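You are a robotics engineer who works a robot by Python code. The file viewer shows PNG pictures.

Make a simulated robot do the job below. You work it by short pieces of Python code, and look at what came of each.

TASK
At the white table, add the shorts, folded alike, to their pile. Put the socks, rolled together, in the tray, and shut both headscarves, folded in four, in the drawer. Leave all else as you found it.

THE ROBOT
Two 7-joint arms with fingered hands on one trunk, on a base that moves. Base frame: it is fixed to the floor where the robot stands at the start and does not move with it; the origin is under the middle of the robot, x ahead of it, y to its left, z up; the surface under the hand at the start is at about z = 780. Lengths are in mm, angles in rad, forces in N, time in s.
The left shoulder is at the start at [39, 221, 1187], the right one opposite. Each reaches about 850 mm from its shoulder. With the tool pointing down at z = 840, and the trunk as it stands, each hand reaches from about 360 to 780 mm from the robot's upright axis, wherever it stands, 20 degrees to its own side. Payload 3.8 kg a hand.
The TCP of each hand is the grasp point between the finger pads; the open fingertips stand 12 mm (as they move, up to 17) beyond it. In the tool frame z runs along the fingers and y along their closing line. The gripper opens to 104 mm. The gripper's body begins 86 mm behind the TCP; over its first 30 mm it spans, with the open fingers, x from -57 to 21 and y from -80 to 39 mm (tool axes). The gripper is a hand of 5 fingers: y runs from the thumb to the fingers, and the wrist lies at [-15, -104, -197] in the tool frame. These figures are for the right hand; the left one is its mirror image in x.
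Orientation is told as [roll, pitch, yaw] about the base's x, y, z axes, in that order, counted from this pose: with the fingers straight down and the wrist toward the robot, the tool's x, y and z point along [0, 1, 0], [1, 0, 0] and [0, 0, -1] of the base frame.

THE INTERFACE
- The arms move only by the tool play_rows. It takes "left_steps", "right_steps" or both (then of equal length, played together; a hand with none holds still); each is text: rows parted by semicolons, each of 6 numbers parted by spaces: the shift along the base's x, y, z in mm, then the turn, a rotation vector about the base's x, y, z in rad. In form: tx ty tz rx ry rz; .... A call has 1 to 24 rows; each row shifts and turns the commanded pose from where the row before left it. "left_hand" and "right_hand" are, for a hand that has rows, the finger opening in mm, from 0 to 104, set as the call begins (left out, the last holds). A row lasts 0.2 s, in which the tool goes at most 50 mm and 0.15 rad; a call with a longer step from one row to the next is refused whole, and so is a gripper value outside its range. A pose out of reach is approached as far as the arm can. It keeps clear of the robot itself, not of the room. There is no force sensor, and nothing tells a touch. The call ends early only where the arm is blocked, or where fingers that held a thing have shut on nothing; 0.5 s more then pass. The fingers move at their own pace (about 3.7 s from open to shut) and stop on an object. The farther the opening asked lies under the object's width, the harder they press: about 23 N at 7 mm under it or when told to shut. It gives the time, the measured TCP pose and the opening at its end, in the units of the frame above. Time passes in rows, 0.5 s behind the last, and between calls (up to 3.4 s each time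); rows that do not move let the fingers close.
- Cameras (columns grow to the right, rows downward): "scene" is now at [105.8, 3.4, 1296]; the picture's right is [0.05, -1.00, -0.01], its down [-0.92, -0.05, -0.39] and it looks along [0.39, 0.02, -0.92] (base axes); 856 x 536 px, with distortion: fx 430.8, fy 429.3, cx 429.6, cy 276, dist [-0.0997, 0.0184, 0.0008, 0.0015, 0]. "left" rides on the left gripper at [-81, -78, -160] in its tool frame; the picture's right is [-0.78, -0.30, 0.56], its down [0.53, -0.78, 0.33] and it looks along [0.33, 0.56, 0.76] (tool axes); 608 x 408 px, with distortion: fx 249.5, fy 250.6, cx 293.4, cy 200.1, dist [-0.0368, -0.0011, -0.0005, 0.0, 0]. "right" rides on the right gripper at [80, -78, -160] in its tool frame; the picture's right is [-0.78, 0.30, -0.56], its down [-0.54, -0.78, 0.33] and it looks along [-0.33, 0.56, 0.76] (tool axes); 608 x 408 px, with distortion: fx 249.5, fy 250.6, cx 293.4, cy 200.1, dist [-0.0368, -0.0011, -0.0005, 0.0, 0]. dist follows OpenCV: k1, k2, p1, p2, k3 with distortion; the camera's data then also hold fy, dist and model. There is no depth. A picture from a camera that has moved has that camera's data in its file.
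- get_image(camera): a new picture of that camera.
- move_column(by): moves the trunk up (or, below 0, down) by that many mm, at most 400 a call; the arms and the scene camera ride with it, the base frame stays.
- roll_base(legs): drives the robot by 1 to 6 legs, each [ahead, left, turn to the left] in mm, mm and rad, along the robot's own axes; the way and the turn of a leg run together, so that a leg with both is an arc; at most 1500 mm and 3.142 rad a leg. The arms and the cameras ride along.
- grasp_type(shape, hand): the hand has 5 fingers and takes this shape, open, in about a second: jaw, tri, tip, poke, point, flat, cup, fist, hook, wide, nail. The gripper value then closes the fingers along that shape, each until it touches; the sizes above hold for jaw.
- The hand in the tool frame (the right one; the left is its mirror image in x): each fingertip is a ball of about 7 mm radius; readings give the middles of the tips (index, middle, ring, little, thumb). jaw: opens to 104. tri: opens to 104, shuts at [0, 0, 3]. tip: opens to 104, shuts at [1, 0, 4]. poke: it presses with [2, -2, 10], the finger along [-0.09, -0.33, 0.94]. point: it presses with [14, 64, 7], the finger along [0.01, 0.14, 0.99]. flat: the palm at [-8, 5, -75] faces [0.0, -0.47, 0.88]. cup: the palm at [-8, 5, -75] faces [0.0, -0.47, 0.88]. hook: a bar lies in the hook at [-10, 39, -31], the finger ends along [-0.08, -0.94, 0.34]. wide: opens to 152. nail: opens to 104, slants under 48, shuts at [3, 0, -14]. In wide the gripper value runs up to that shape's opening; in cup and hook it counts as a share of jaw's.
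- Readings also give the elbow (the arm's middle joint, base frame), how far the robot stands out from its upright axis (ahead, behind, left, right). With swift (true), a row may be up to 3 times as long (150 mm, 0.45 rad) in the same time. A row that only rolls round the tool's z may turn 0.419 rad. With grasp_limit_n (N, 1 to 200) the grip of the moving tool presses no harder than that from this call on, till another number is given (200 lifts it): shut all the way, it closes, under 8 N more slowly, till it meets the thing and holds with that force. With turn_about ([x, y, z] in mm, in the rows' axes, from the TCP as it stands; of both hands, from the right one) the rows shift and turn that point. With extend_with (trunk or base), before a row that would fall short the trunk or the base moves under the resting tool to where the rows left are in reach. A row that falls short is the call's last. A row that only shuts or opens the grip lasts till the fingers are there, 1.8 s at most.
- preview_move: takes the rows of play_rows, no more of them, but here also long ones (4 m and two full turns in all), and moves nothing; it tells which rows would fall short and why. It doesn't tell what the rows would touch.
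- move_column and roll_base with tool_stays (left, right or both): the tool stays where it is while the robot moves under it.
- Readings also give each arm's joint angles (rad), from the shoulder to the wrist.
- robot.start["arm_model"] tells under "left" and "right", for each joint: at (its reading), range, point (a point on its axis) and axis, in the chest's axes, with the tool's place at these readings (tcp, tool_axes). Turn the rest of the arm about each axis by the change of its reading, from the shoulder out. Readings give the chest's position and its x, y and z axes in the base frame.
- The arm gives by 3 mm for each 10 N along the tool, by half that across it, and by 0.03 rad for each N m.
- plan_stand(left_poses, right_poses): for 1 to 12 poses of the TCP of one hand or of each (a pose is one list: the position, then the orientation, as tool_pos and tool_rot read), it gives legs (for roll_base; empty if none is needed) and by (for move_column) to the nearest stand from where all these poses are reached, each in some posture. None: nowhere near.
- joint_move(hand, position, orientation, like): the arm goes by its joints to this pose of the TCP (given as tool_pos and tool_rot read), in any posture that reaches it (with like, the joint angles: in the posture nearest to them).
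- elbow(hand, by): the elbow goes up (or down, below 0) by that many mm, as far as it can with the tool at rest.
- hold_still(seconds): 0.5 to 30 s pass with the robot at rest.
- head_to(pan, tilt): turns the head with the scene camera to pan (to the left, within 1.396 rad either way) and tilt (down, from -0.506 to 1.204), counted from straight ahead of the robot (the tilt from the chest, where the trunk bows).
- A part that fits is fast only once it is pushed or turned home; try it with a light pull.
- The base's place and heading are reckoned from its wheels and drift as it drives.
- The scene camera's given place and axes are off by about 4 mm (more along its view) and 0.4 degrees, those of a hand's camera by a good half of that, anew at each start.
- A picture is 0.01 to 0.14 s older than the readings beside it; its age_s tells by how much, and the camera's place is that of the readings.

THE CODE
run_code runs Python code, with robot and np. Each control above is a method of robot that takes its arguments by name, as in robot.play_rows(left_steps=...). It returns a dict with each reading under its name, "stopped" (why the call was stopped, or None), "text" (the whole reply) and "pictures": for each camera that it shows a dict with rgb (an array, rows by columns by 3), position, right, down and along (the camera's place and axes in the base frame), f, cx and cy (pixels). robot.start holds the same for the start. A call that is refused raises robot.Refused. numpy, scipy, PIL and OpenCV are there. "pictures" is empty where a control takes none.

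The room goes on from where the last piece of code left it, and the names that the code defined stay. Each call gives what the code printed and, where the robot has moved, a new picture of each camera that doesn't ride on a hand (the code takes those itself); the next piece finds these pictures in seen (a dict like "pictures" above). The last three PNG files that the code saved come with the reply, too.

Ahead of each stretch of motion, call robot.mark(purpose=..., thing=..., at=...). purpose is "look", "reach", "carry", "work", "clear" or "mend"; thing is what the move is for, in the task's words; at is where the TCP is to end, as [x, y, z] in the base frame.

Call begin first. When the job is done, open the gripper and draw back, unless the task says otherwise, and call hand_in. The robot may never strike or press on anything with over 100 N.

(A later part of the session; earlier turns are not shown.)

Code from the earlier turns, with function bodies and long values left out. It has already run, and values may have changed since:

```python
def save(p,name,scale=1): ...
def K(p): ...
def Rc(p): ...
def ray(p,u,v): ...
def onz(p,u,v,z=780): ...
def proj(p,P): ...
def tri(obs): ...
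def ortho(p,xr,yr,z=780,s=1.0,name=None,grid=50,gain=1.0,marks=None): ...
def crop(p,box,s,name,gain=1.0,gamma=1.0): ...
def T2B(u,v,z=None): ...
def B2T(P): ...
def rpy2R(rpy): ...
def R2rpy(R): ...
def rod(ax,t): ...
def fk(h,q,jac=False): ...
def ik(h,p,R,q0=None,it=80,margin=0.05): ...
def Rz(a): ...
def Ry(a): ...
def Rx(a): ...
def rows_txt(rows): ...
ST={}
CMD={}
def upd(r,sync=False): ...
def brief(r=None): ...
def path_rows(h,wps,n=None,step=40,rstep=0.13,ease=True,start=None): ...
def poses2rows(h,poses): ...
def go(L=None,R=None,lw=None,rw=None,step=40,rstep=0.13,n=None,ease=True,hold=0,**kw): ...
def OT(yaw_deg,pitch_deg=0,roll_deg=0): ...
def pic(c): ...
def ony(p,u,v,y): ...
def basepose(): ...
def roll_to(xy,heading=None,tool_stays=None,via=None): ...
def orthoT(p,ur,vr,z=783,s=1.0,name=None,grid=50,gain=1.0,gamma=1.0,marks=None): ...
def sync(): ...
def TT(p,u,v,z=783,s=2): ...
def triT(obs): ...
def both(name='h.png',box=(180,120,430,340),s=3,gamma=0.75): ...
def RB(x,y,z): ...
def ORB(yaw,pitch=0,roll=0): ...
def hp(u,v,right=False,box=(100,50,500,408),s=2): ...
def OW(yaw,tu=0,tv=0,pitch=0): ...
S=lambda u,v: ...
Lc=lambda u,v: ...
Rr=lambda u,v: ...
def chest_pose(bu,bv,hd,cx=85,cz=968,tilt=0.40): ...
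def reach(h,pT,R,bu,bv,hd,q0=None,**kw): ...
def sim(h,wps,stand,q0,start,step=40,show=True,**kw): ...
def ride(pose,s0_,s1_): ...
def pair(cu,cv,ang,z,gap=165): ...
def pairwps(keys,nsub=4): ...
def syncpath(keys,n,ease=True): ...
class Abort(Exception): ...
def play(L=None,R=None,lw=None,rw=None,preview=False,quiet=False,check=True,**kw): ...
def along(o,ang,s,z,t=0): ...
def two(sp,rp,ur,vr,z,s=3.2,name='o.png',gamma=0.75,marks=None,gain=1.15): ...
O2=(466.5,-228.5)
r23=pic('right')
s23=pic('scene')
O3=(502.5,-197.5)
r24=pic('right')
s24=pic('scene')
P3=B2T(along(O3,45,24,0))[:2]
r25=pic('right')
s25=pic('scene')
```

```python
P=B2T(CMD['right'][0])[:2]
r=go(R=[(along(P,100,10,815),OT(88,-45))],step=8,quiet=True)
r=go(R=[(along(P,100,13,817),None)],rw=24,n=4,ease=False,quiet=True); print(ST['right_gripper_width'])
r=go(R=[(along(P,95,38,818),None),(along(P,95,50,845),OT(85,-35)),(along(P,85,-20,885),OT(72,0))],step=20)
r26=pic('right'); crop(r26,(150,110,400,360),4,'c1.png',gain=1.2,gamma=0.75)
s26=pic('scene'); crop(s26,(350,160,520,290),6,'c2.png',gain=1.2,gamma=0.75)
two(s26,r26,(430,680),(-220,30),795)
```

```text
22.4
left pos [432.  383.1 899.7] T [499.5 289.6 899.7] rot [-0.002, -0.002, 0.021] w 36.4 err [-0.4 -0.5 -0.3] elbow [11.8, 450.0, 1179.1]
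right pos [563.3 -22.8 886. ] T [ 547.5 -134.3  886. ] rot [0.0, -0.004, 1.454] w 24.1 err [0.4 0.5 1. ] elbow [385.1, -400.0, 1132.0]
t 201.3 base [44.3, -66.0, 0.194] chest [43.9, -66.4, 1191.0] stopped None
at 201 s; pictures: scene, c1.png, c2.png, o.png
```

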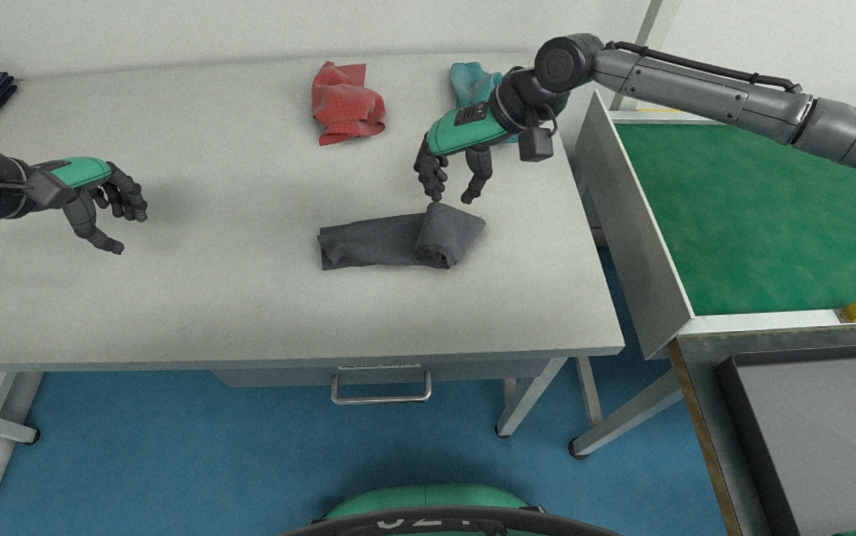

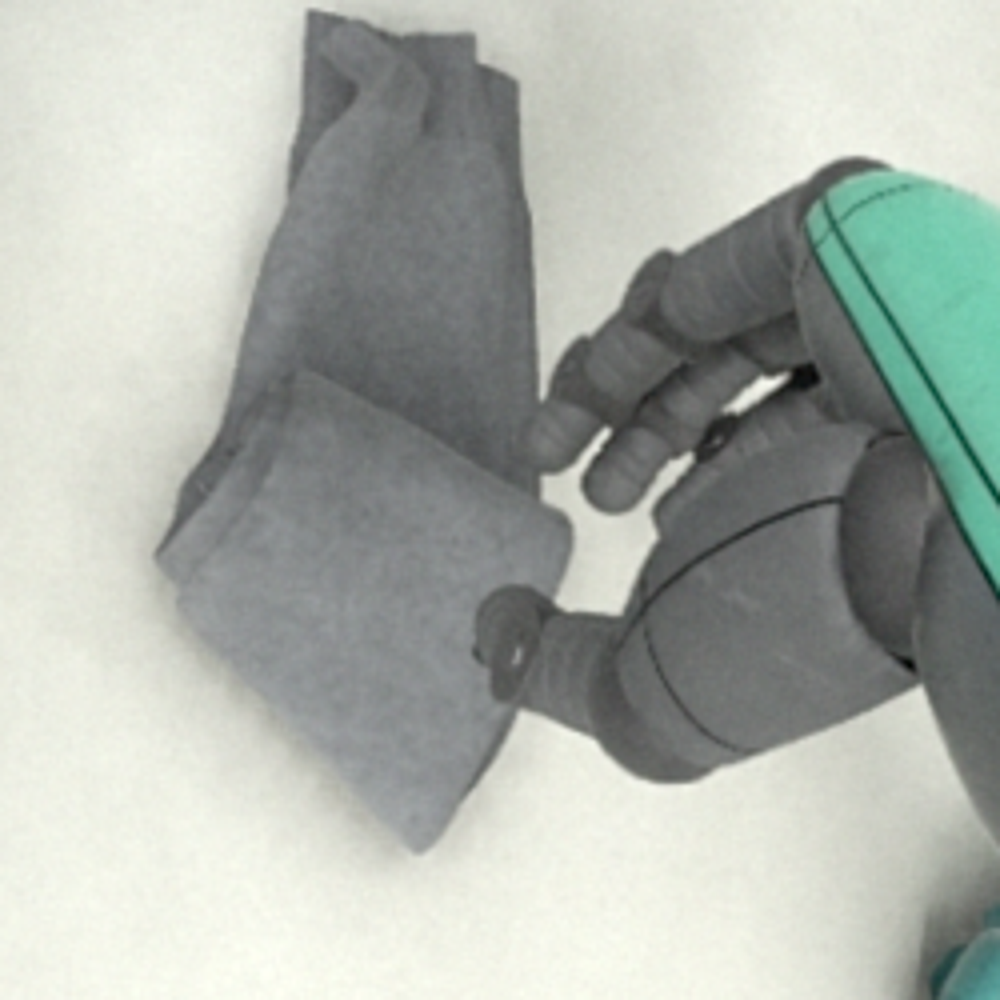

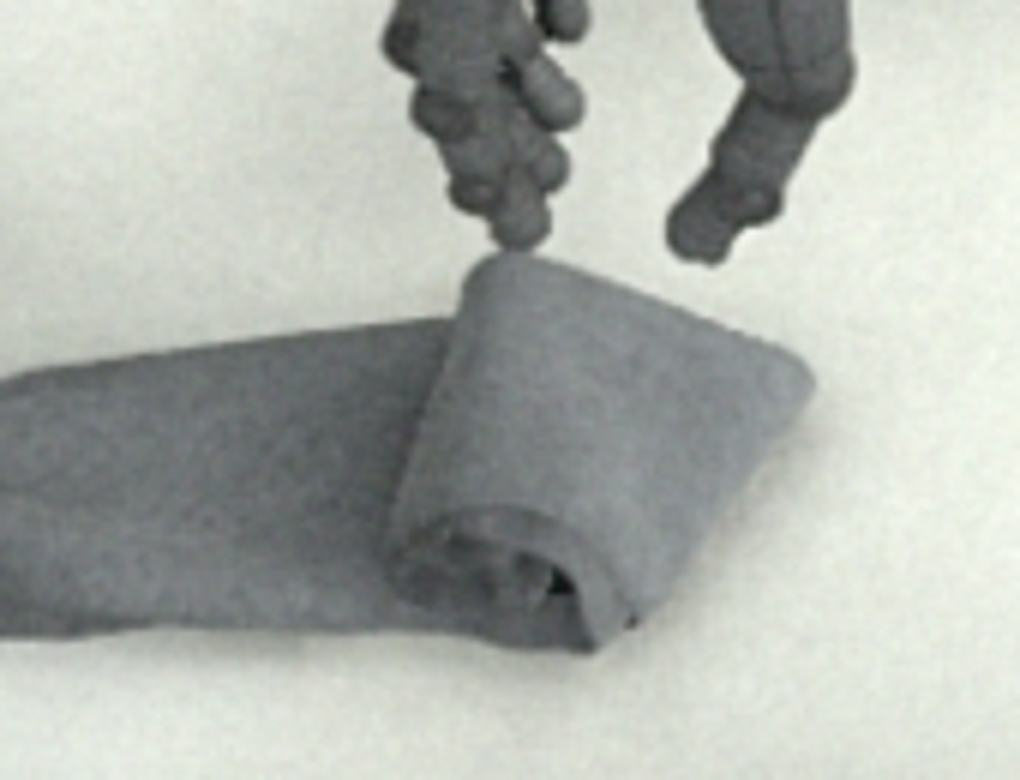

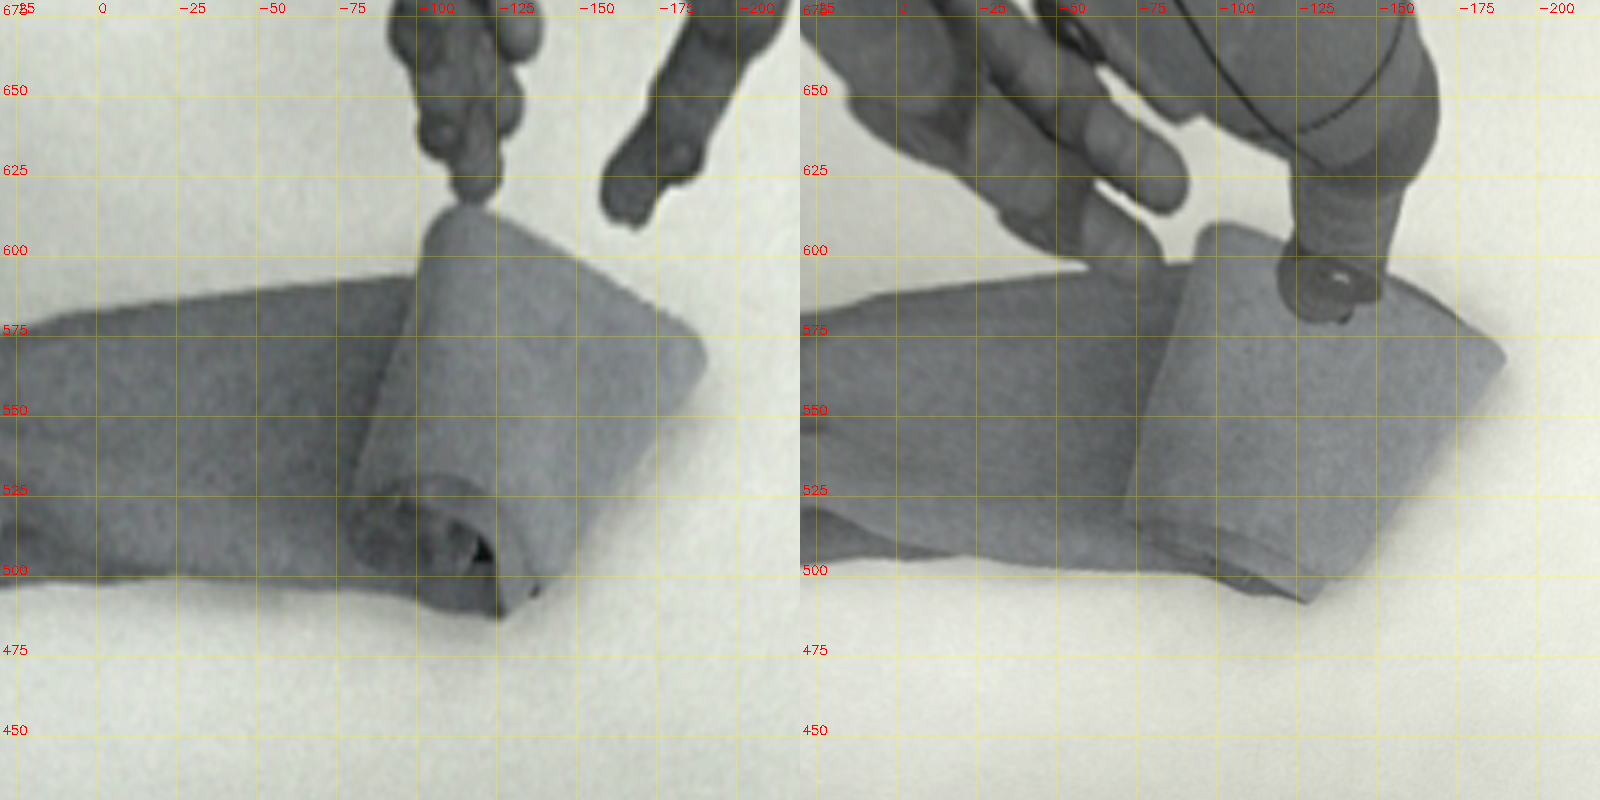

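```python
O4=(533,-162)
r=go(R=[(along(O4,58,18,855),OT(60,12)),(along(O4,58,15,825),OT(58,18)),(along(O4,58,15,798),None)],rw=44,step=15)
r24=pic('right'); crop(r24,(170,130,400,340),4.5,'c0.png',gain=1.2,gamma=0.75)
r=go(R=[(along(O4,60,28,800),None)],rw=0,n=8,ease=False,hold=2)
print(ST['right_fingertips'])
P4=B2T(along(O4,60,29,0))[:2]
r=go(R=[(along(P4,80,10,824),OT(63,4)),(along(P4,85,42,850),OT(76,-16)),(along(P4,88,78,848),OT(92,-35)),(along(P4,88,100,828),OT(101,-45))],step=15,rstep=0.12)
r25=pic('right'); crop(r25,(150,110,400,360),4,'c1.png',gain=1.2,gamma=0.75)
s25=pic('scene'); crop(s25,(300,160,490,300),6,'c2.png',gain=1.2,gamma=0.75)
```

```text
left pos [431.2 382.8 900.5] T [498.7 289.5 900.5] rot [-0.002, -0.004, 0.021] w 36.4 err [-1.2 -0.8  0.5] elbow [11.8, 450.0, 1179.1]
right pos [560.1 -38.1 802.8] T [ 541.4 -148.6  802.8] rot [-0.005, -0.312, 1.211] w 43.8 err [0.3 0.7 4.8] elbow [342.0, -443.0, 1082.1]
t 203.3 base [44.3, -66.0, 0.192] chest [42.2, -66.9, 1191.1] stopped None
left pos [431.7 382.8 899.8] T [499.1 289.4 899.8] rot [-0.002, -0.002, 0.021] w 36.4 err [-0.7 -0.8 -0.2] elbow [11.8, 450.0, 1179.1]
right pos [564.8 -24.7 803. ] T [ 548.6 -136.4  803. ] rot [-0.005, -0.318, 1.211] w 0.0 err [1.3 1.6 3. ] elbow [348.1, -433.1, 1079.1]
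t 205.8 base [44.4, -66.0, 0.194] chest [43.3, -66.6, 1190.9] stopped None
[[5.8, 7.8, 3.3], [-11.5, 4.7, 4.9], [-28.2, 0.6, 0.4], [-41.5, 2.4, -11.8], [0.2, -13.0, 3.2]]
left pos [431.9 382.9 899.6] T [499.4 289.5 899.6] rot [-0.002, -0.002, 0.021] w 36.4 err [-0.5 -0.7 -0.4] elbow [11.8, 450.0, 1179.1]
right pos [547.5  74.2 828.8] T [551.3 -36.1 828.8] rot [-0.002, 0.782, 1.96] w 0.0 err [0.2 0.9 0.8] elbow [375.0, -135.9, 1122.0]
t 209.2 base [44.3, -66.0, 0.192] chest [43.6, -66.6, 1191.0] stopped None
at 210 s; pictures: scene, c0.png, c1.png, c2.png
```

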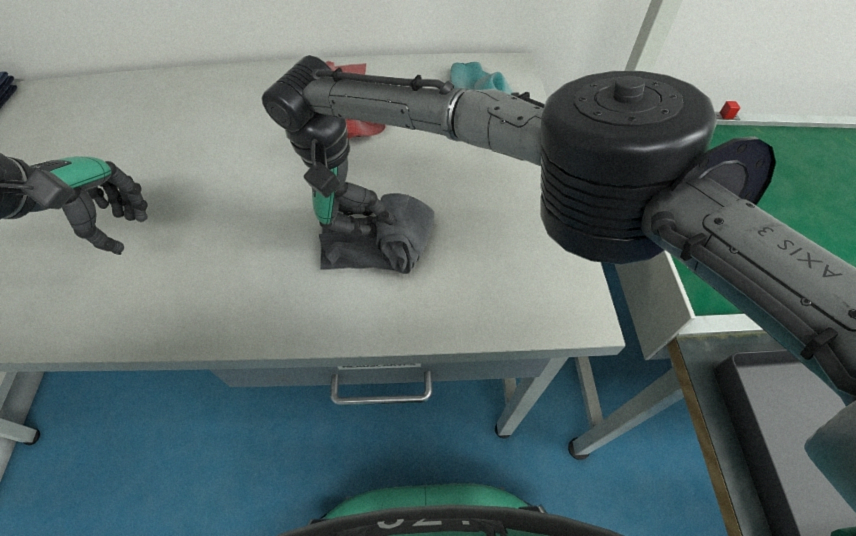

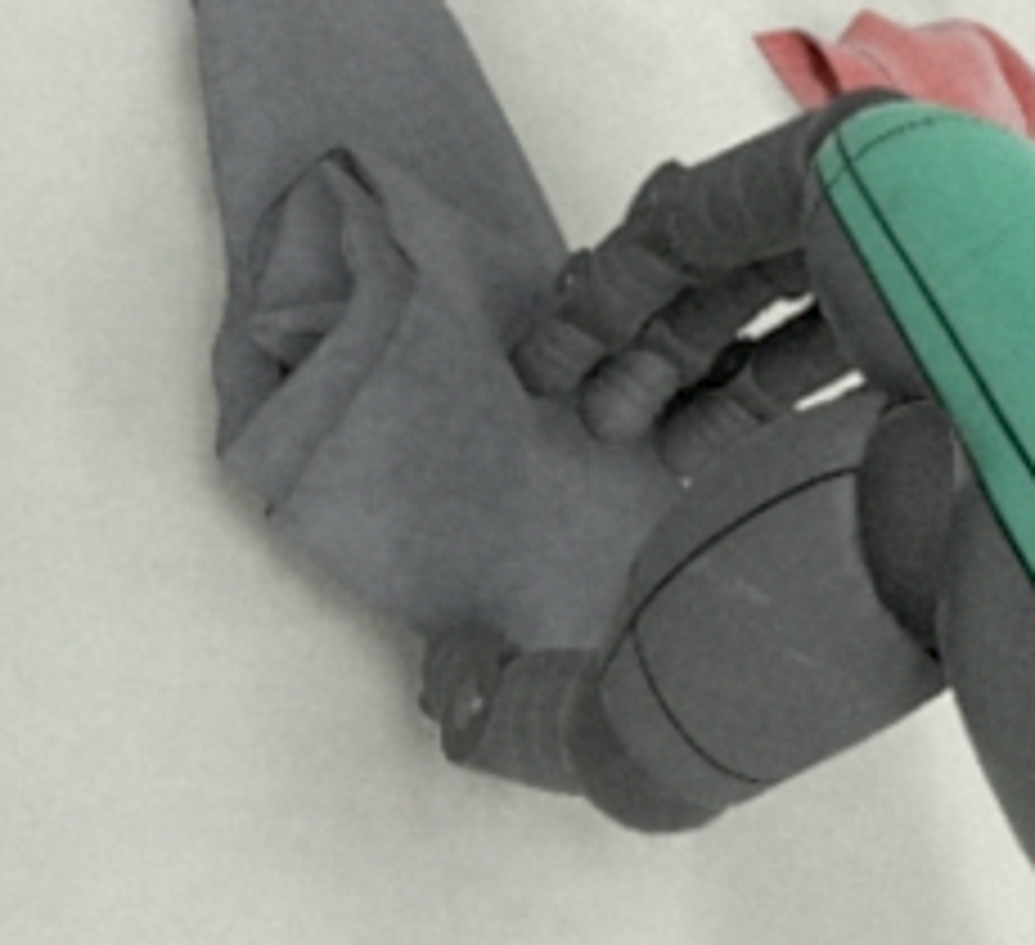

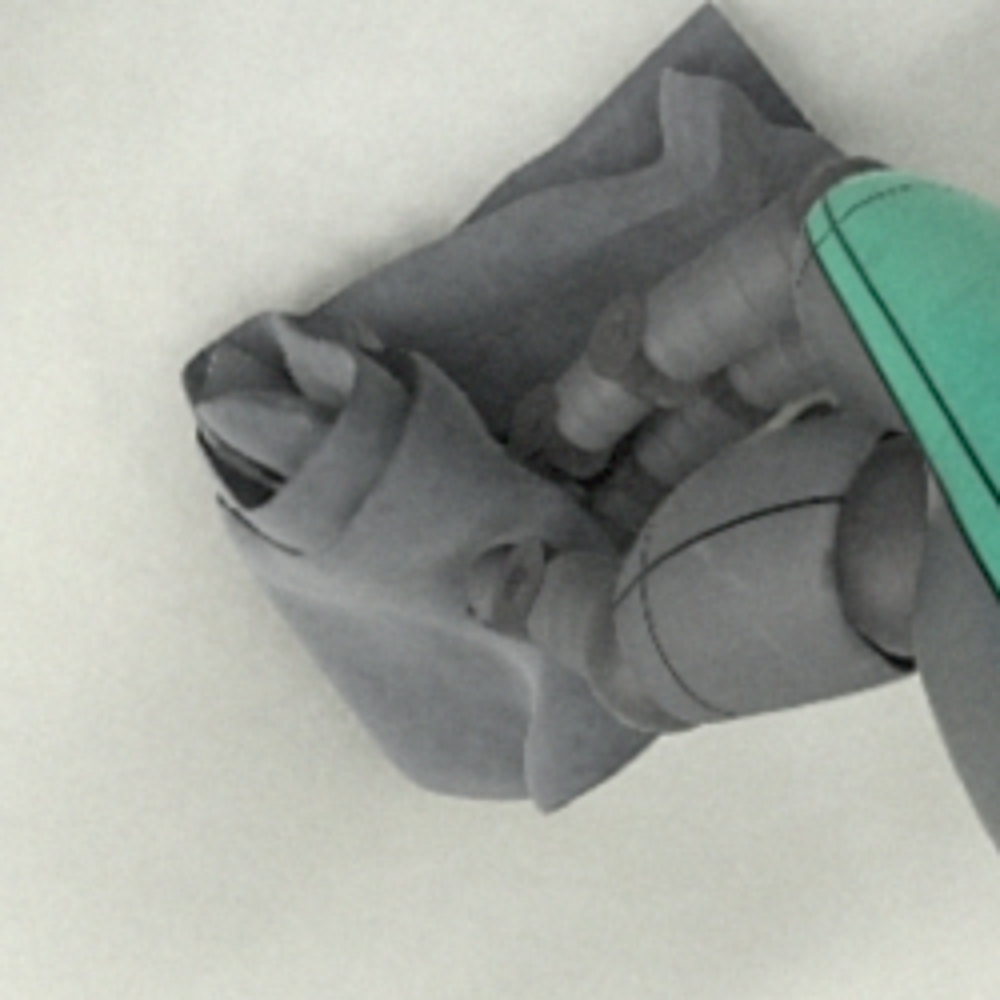

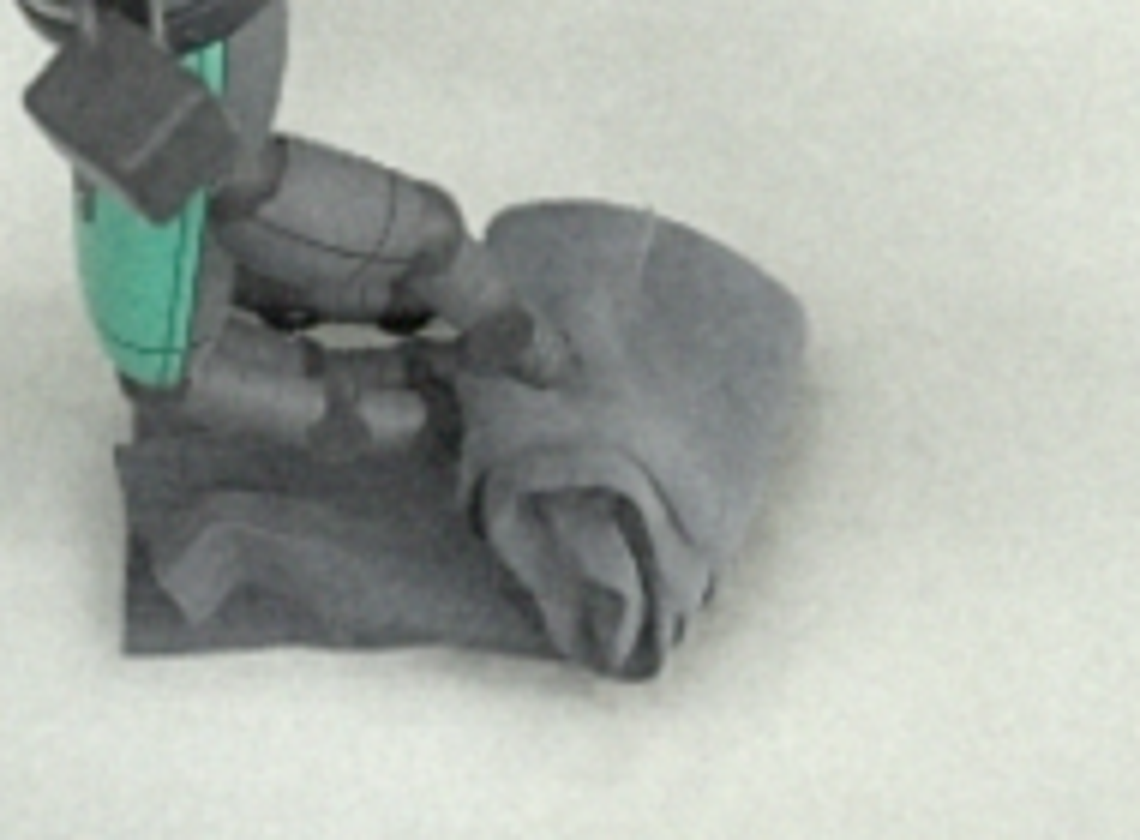

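```python
P=B2T(CMD['right'][0])[:2]
r=go(R=[(along(P,92,18,817),OT(103,-45))],step=8,quiet=True)
r=go(R=[(along(P,92,21,819),None)],rw=26,n=4,ease=False,quiet=True); print(ST['right_gripper_width'])
r=go(R=[(along(P,92,48,821),None),(along(P,92,58,850),OT(100,-35)),(along(P,92,-15,890),OT(90,0))],step=20)
r26=pic('right'); crop(r26,(130,90,400,360),4,'c1.png',gain=1.2,gamma=0.75)
s26=pic('scene'); crop(s26,(300,160,490,300),6,'c2.png',gain=1.2,gamma=0.75)
two(s26,r26,(430,680),(-150,100),798)
```

```text
25.2
Traceback (most recent call last):
  File "code72", line 5, in <module>
    r=go(R=[(along(P,92,48,821),None),(along(P,92,58,850),OT(100,-35)),(along(P,92,-15,890),OT(90,0))],step=20)
  File "code8", line 72, in go
    return play(PL,PR,lw,rw,**kw)
  File "code55", line 13, in play
    if 'every row is in reach' not in pv['text']: raise Abort(msg)
                                                  ^^^^^^^^^^^^^^^^
Abort: right hand would fall short: row 2 (row 2: joint 2 at its end (1 is at the shoulder); short by 11.0 mm and 0.0 rad; another posture of the arm reaches the last pose; with extend_with the robot looks for a place from which the rows are in reach)
at 215 s; pictures: scene
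```

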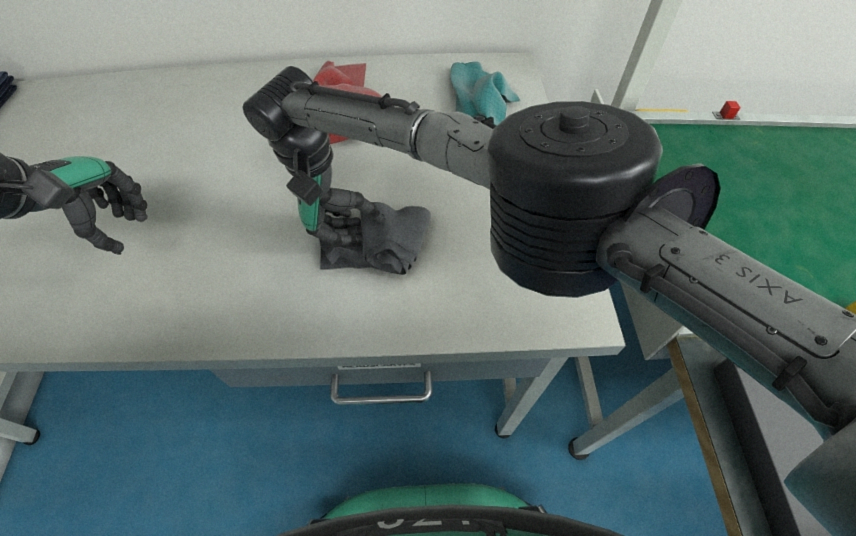

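```python
keep=CMD['right']
r=roll_to(T2B(28,135),tool_stays='right'); sync(); CMD['right']=keep
r=go(R=[(along(P,92,48,821),None),(along(P,92,58,850),OT(100,-35)),(along(P,92,-15,890),OT(90,0))],step=20)
r26=pic('right'); crop(r26,(130,90,400,360),4,'c1.png',gain=1.2,gamma=0.75)
s26=pic('scene'); crop(s26,(430,160,620,300),6,'c2.png',gain=1.2,gamma=0.75)
two(s26,r26,(430,680),(-150,100),798)
```

```text
left pos [389.3 585.8 899.6] T [497.9 496.8 899.6] rot [-0.002, -0.002, 0.018] w 36.4 err [ 3.2 -3.2 -0.4] elbow [-31.0, 654.0, 1177.8]
right pos [543.2  93.2 819.2] T [550.9 -16.6 819.2] rot [-0.002, 0.787, 1.993] w 25.2 err [ 0.7 -0.5  0.2] elbow [365.0, -112.1, 1122.9]
t 220.1 base [-0.6, 138.3, 0.195] chest [0.5, 137.2, 1190.2] stopped None
left pos [389.1 585.4 899.8] T [497.6 496.4 899.8] rot [-0.002, -0.002, 0.018] w 36.4 err [-0.2 -0.4  0.2] elbow [-30.0, 652.9, 1179.1]
right pos [551.8  57.9 890.9] T [552.3 -52.9 890.9] rot [0.002, 0.003, 1.77] w 25.2 err [ 1.  -0.8  0.9] elbow [318.0, -228.9, 1113.2]
t 222.6 base [-0.5, 138.2, 0.195] chest [0.0, 136.8, 1190.7] stopped None
at 223 s; pictures: scene, c1.png, c2.png, o.png
```

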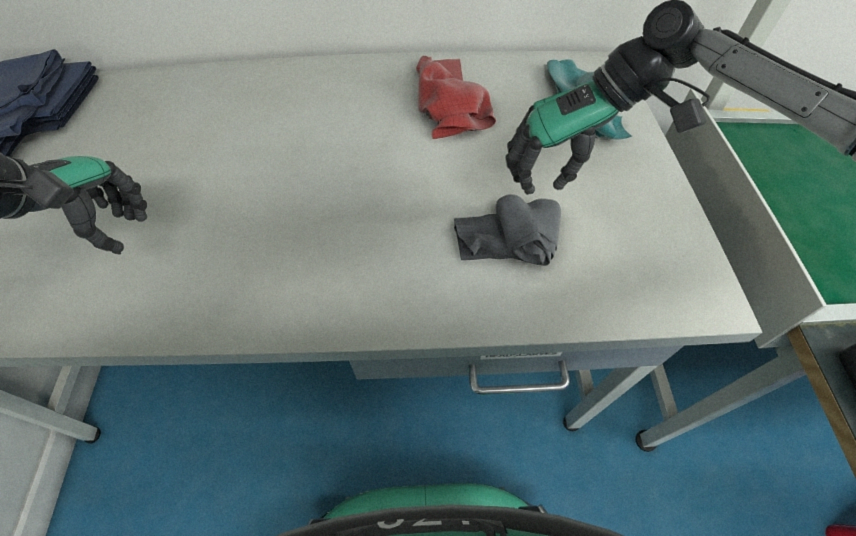

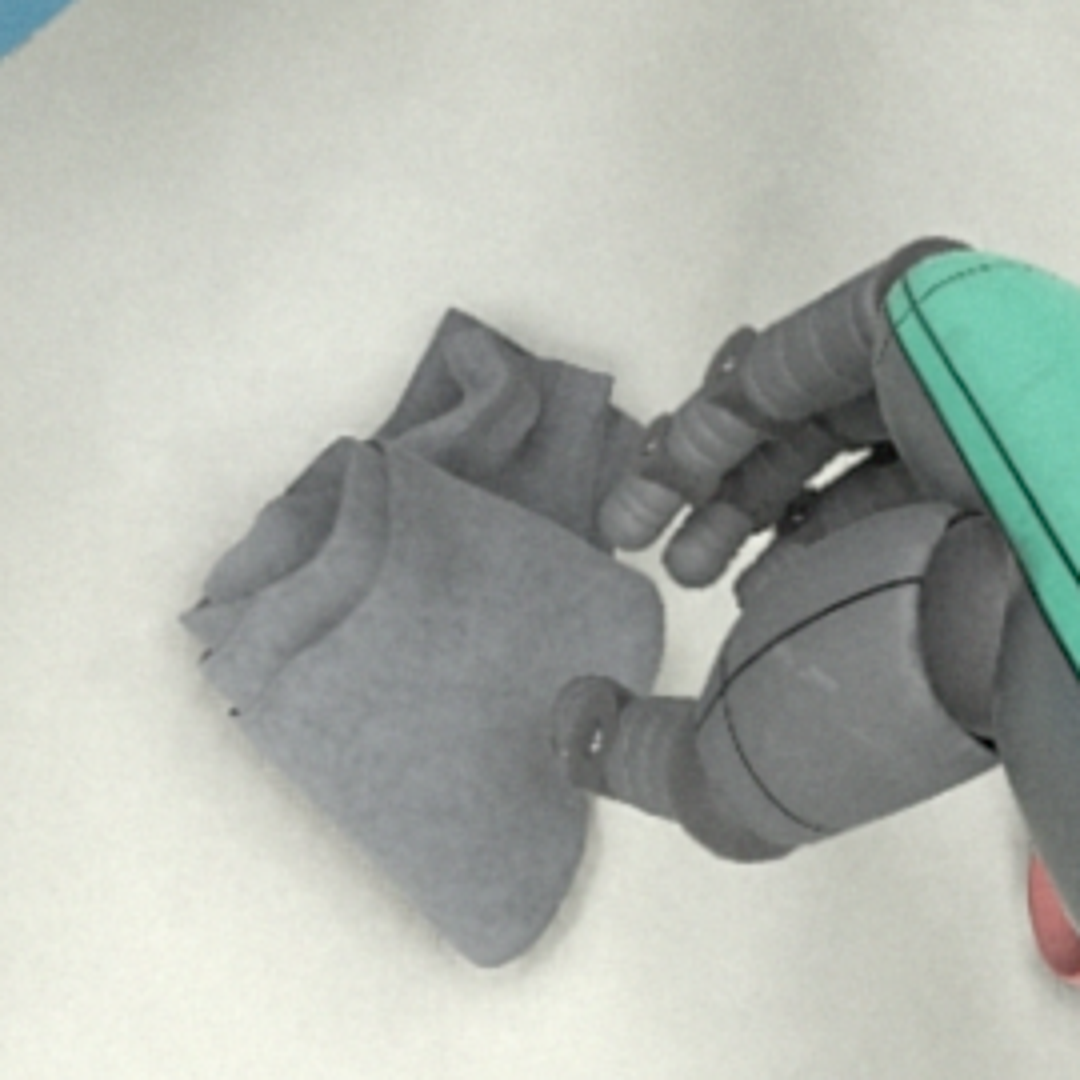

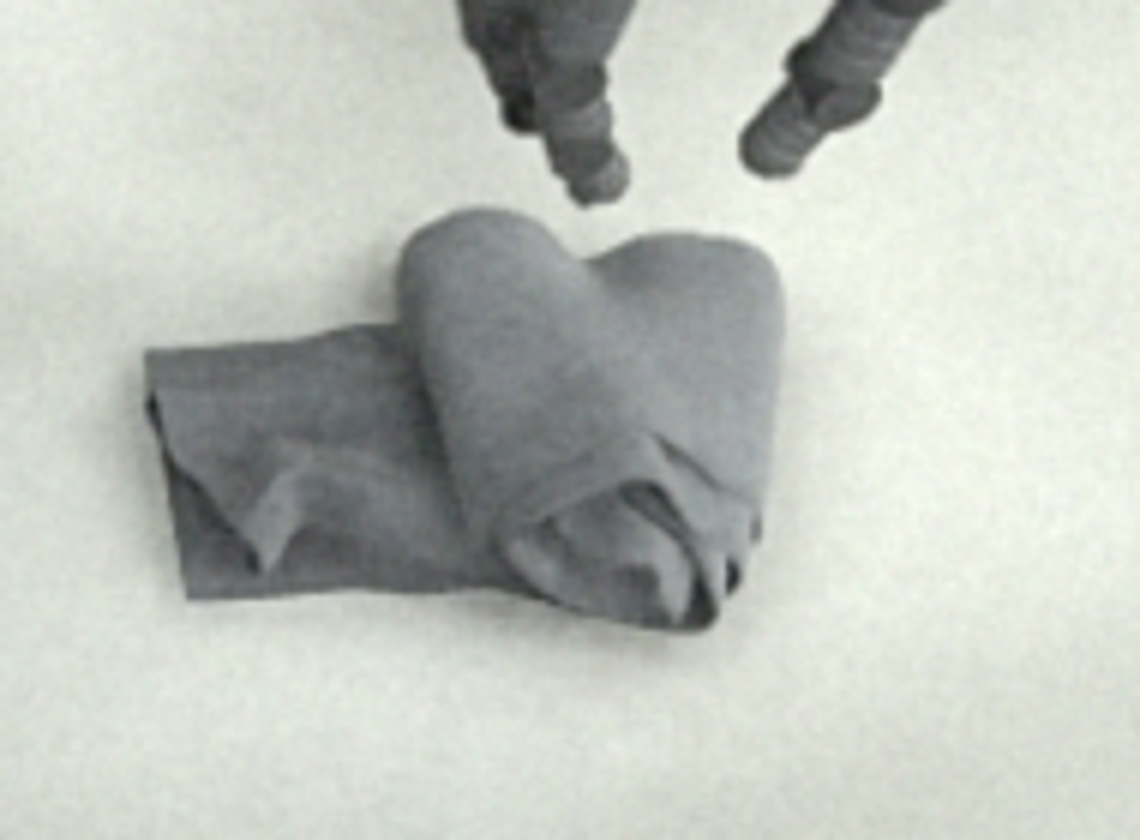

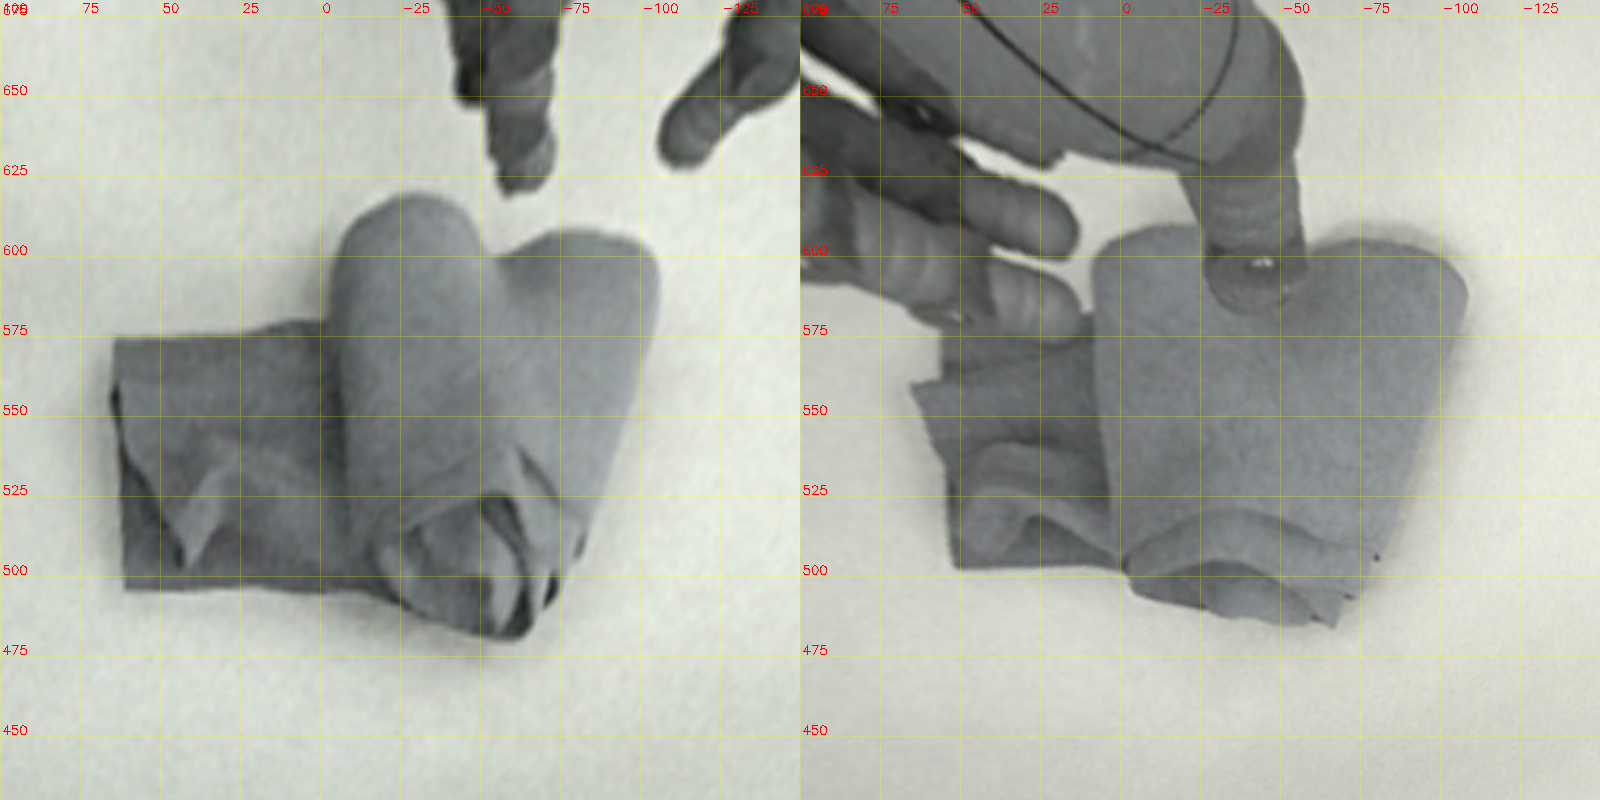

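```python
O5=(546,-90)
r=go(R=[(along(O5,78,22,860),OT(82,12)),(along(O5,78,18,830),OT(80,17)),(along(O5,78,18,798.5),None)],rw=50,step=15)
r24=pic('right'); crop(r24,(150,110,400,360),4,'c0.png',gain=1.2,gamma=0.75)
r=go(R=[(along(O5,80,33,800),None)],rw=0,n=9,ease=False,hold=2)
print(ST['right_fingertips'])
P5=B2T(along(O5,80,34,0))[:2]
r=go(R=[(along(P5,90,12,826),OT(82,4)),(along(P5,93,48,855),OT(88,-16)),(along(P5,94,88,852),OT(95,-35)),(along(P5,94,114,828),OT(99,-45))],step=15,rstep=0.12)
r25=pic('right'); crop(r25,(130,90,400,360),4,'c1.png',gain=1.2,gamma=0.75)
s25=pic('scene'); crop(s25,(390,160,580,300),6,'c2.png',gain=1.2,gamma=0.75)
```

```text
left pos [388.5 585.2 900.1] T [497.  496.4 900.1] rot [-0.002, -0.003, 0.018] w 36.4 err [-0.8 -0.6  0.5] elbow [-29.9, 653.1, 1178.0]
right pos [553.9  37.4 803.6] T [550.3 -73.4 803.6] rot [0.003, -0.297, 1.594] w 48.6 err [ 0.7 -0.9  5.1] elbow [285.0, -242.9, 1061.9]
t 224.8 base [-0.6, 138.2, 0.195] chest [-0.8, 136.8, 1190.0] stopped None
left pos [388.6 585.3 900.1] T [497.1 496.4 900.1] rot [-0.002, -0.003, 0.018] w 36.4 err [-0.7 -0.5  0.5] elbow [-31.0, 653.0, 1178.0]
right pos [553.4  52.5 804.1] T [552.8 -58.5 804.1] rot [0.002, -0.3, 1.593] w 10.8 err [ 1.2 -0.8  4.1] elbow [288.0, -237.9, 1059.0]
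t 227.6 base [-0.6, 138.2, 0.195] chest [-0.5, 136.9, 1189.9] stopped None
[[7.1, 15.8, 2.3], [-10.8, 13.9, 4.1], [-26.3, 10.0, -0.1], [-43.0, 11.5, -12.0], [-0.1, -7.6, 1.8]]
left pos [389.2 585.4 900. ] T [497.7 496.4 900. ] rot [-0.002, -0.002, 0.018] w 36.4 err [-0.1 -0.4  0.4] elbow [-30.0, 654.0, 1178.9]
right pos [523.1 163.9 829. ] T [545.2  56.7 829. ] rot [-0.002, 0.789, 1.922] w 9.8 err [ 1.4 -0.2  1. ] elbow [367.8, -52.0, 1127.1]
t 230.8 base [-0.5, 138.2, 0.195] chest [-0.1, 136.8, 1190.2] stopped None
at 231 s; pictures: scene, c0.png, c1.png, c2.png
```

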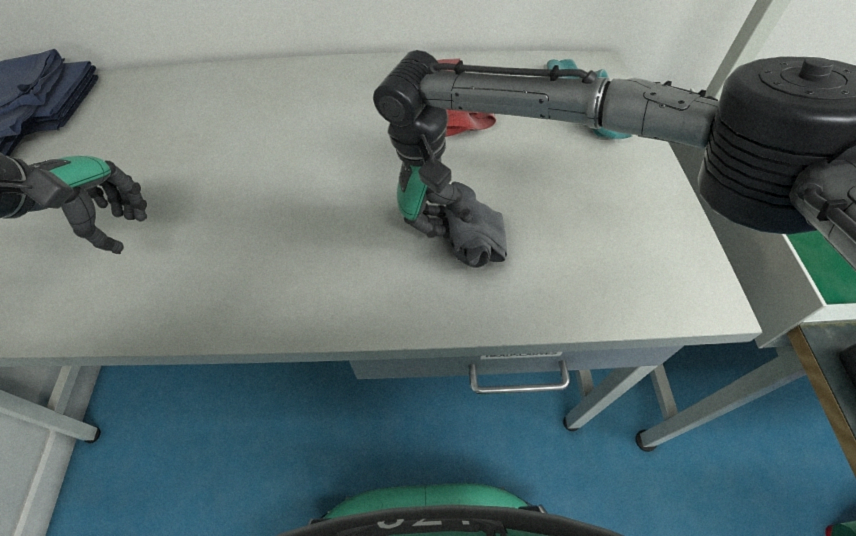

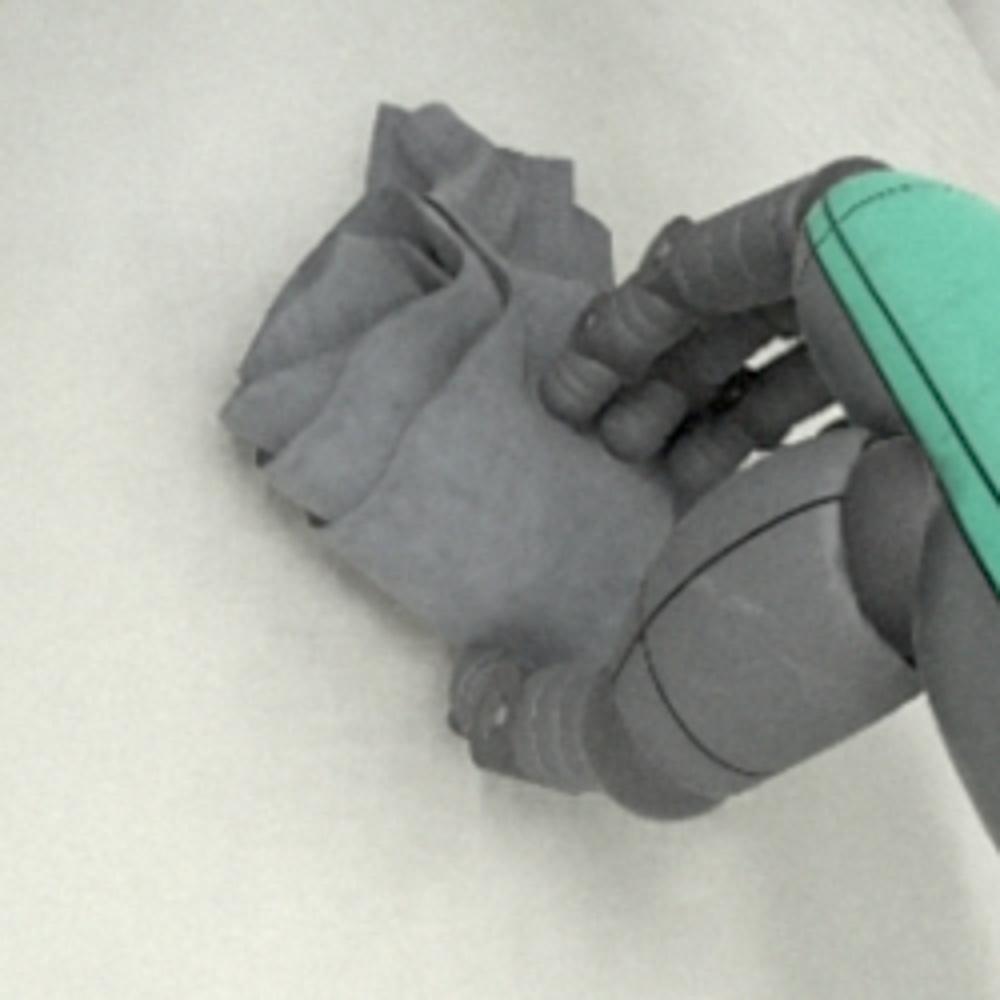

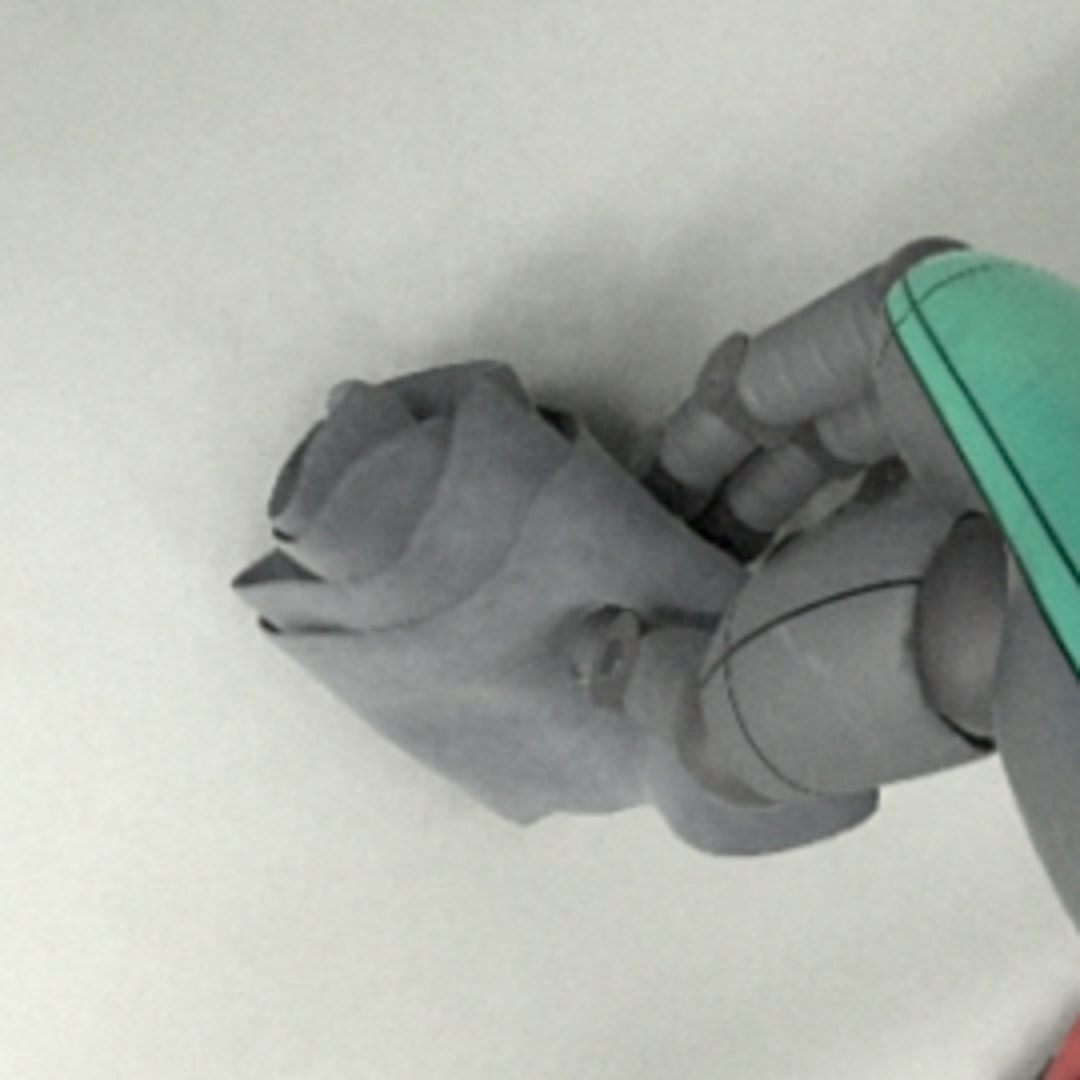

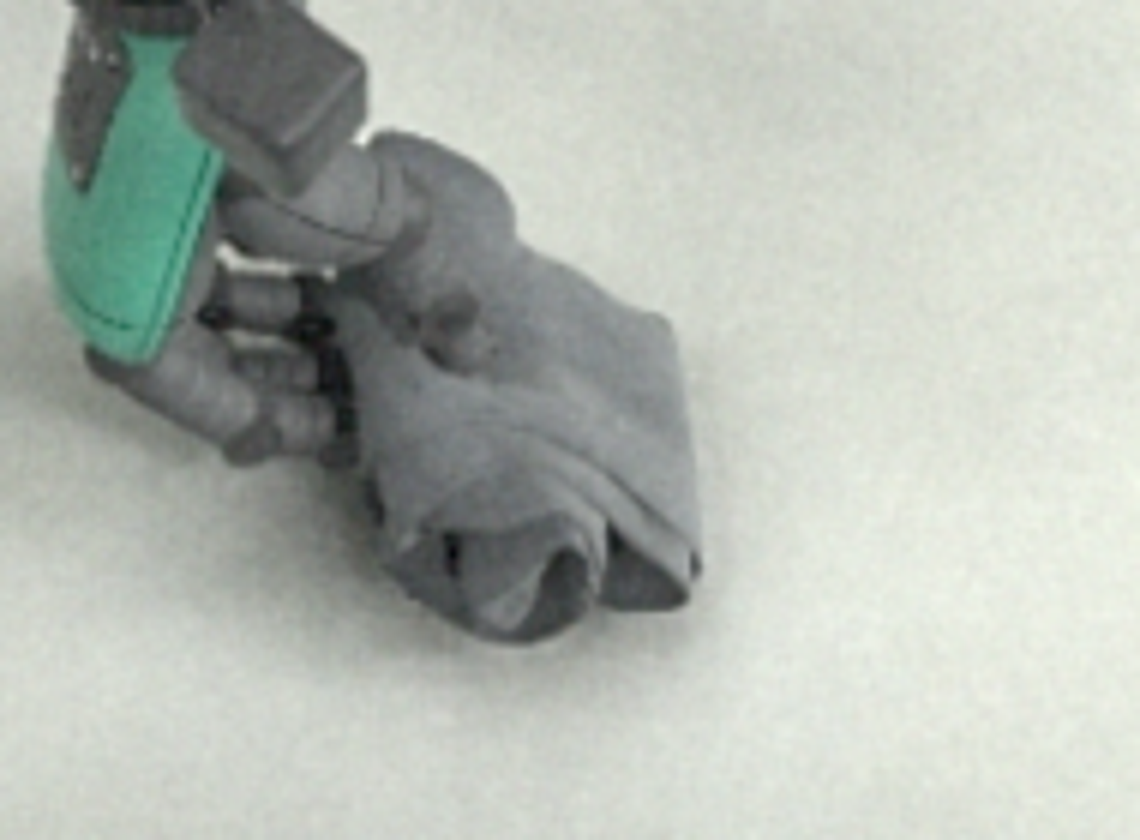

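```python
P=B2T(CMD['right'][0])[:2]
r=go(R=[(along(P,94,0,818),None)],step=8,quiet=True)
r=go(R=[(along(P,94,3,820),None)],rw=32,n=4,ease=False,quiet=True); print(ST['right_gripper_width'])
r=go(R=[(along(P,94,30,822),None),(along(P,94,38,852),OT(98,-35)),(along(P,94,-20,895),OT(95,0))],step=20)
r27=pic('right'); crop(r27,(130,90,400,360),4,'c1.png',gain=1.2,gamma=0.75)
s27=pic('scene'); crop(s27,(390,160,580,300),6,'c2.png',gain=1.2,gamma=0.75)
two(s27,r27,(430,680),(-80,170),800)
```

```text
32.2
left pos [389.3 585.4 899.9] T [497.8 496.4 899.9] rot [-0.002, -0.002, 0.018] w 36.4 err [ 0.  -0.4  0.3] elbow [-31.1, 653.1, 1177.8]
right pos [528.  144.  896.1] T [546.1  36.2 896.1] rot [0.003, 0.002, 1.854] w 31.8 err [ 0.9 -0.9  1.1] elbow [340.0, -184.9, 1106.0]
t 236.4 base [-0.5, 138.2, 0.195] chest [0.2, 136.7, 1190.0] stopped None
at 236 s; pictures: scene, c1.png, c2.png, o.png
```

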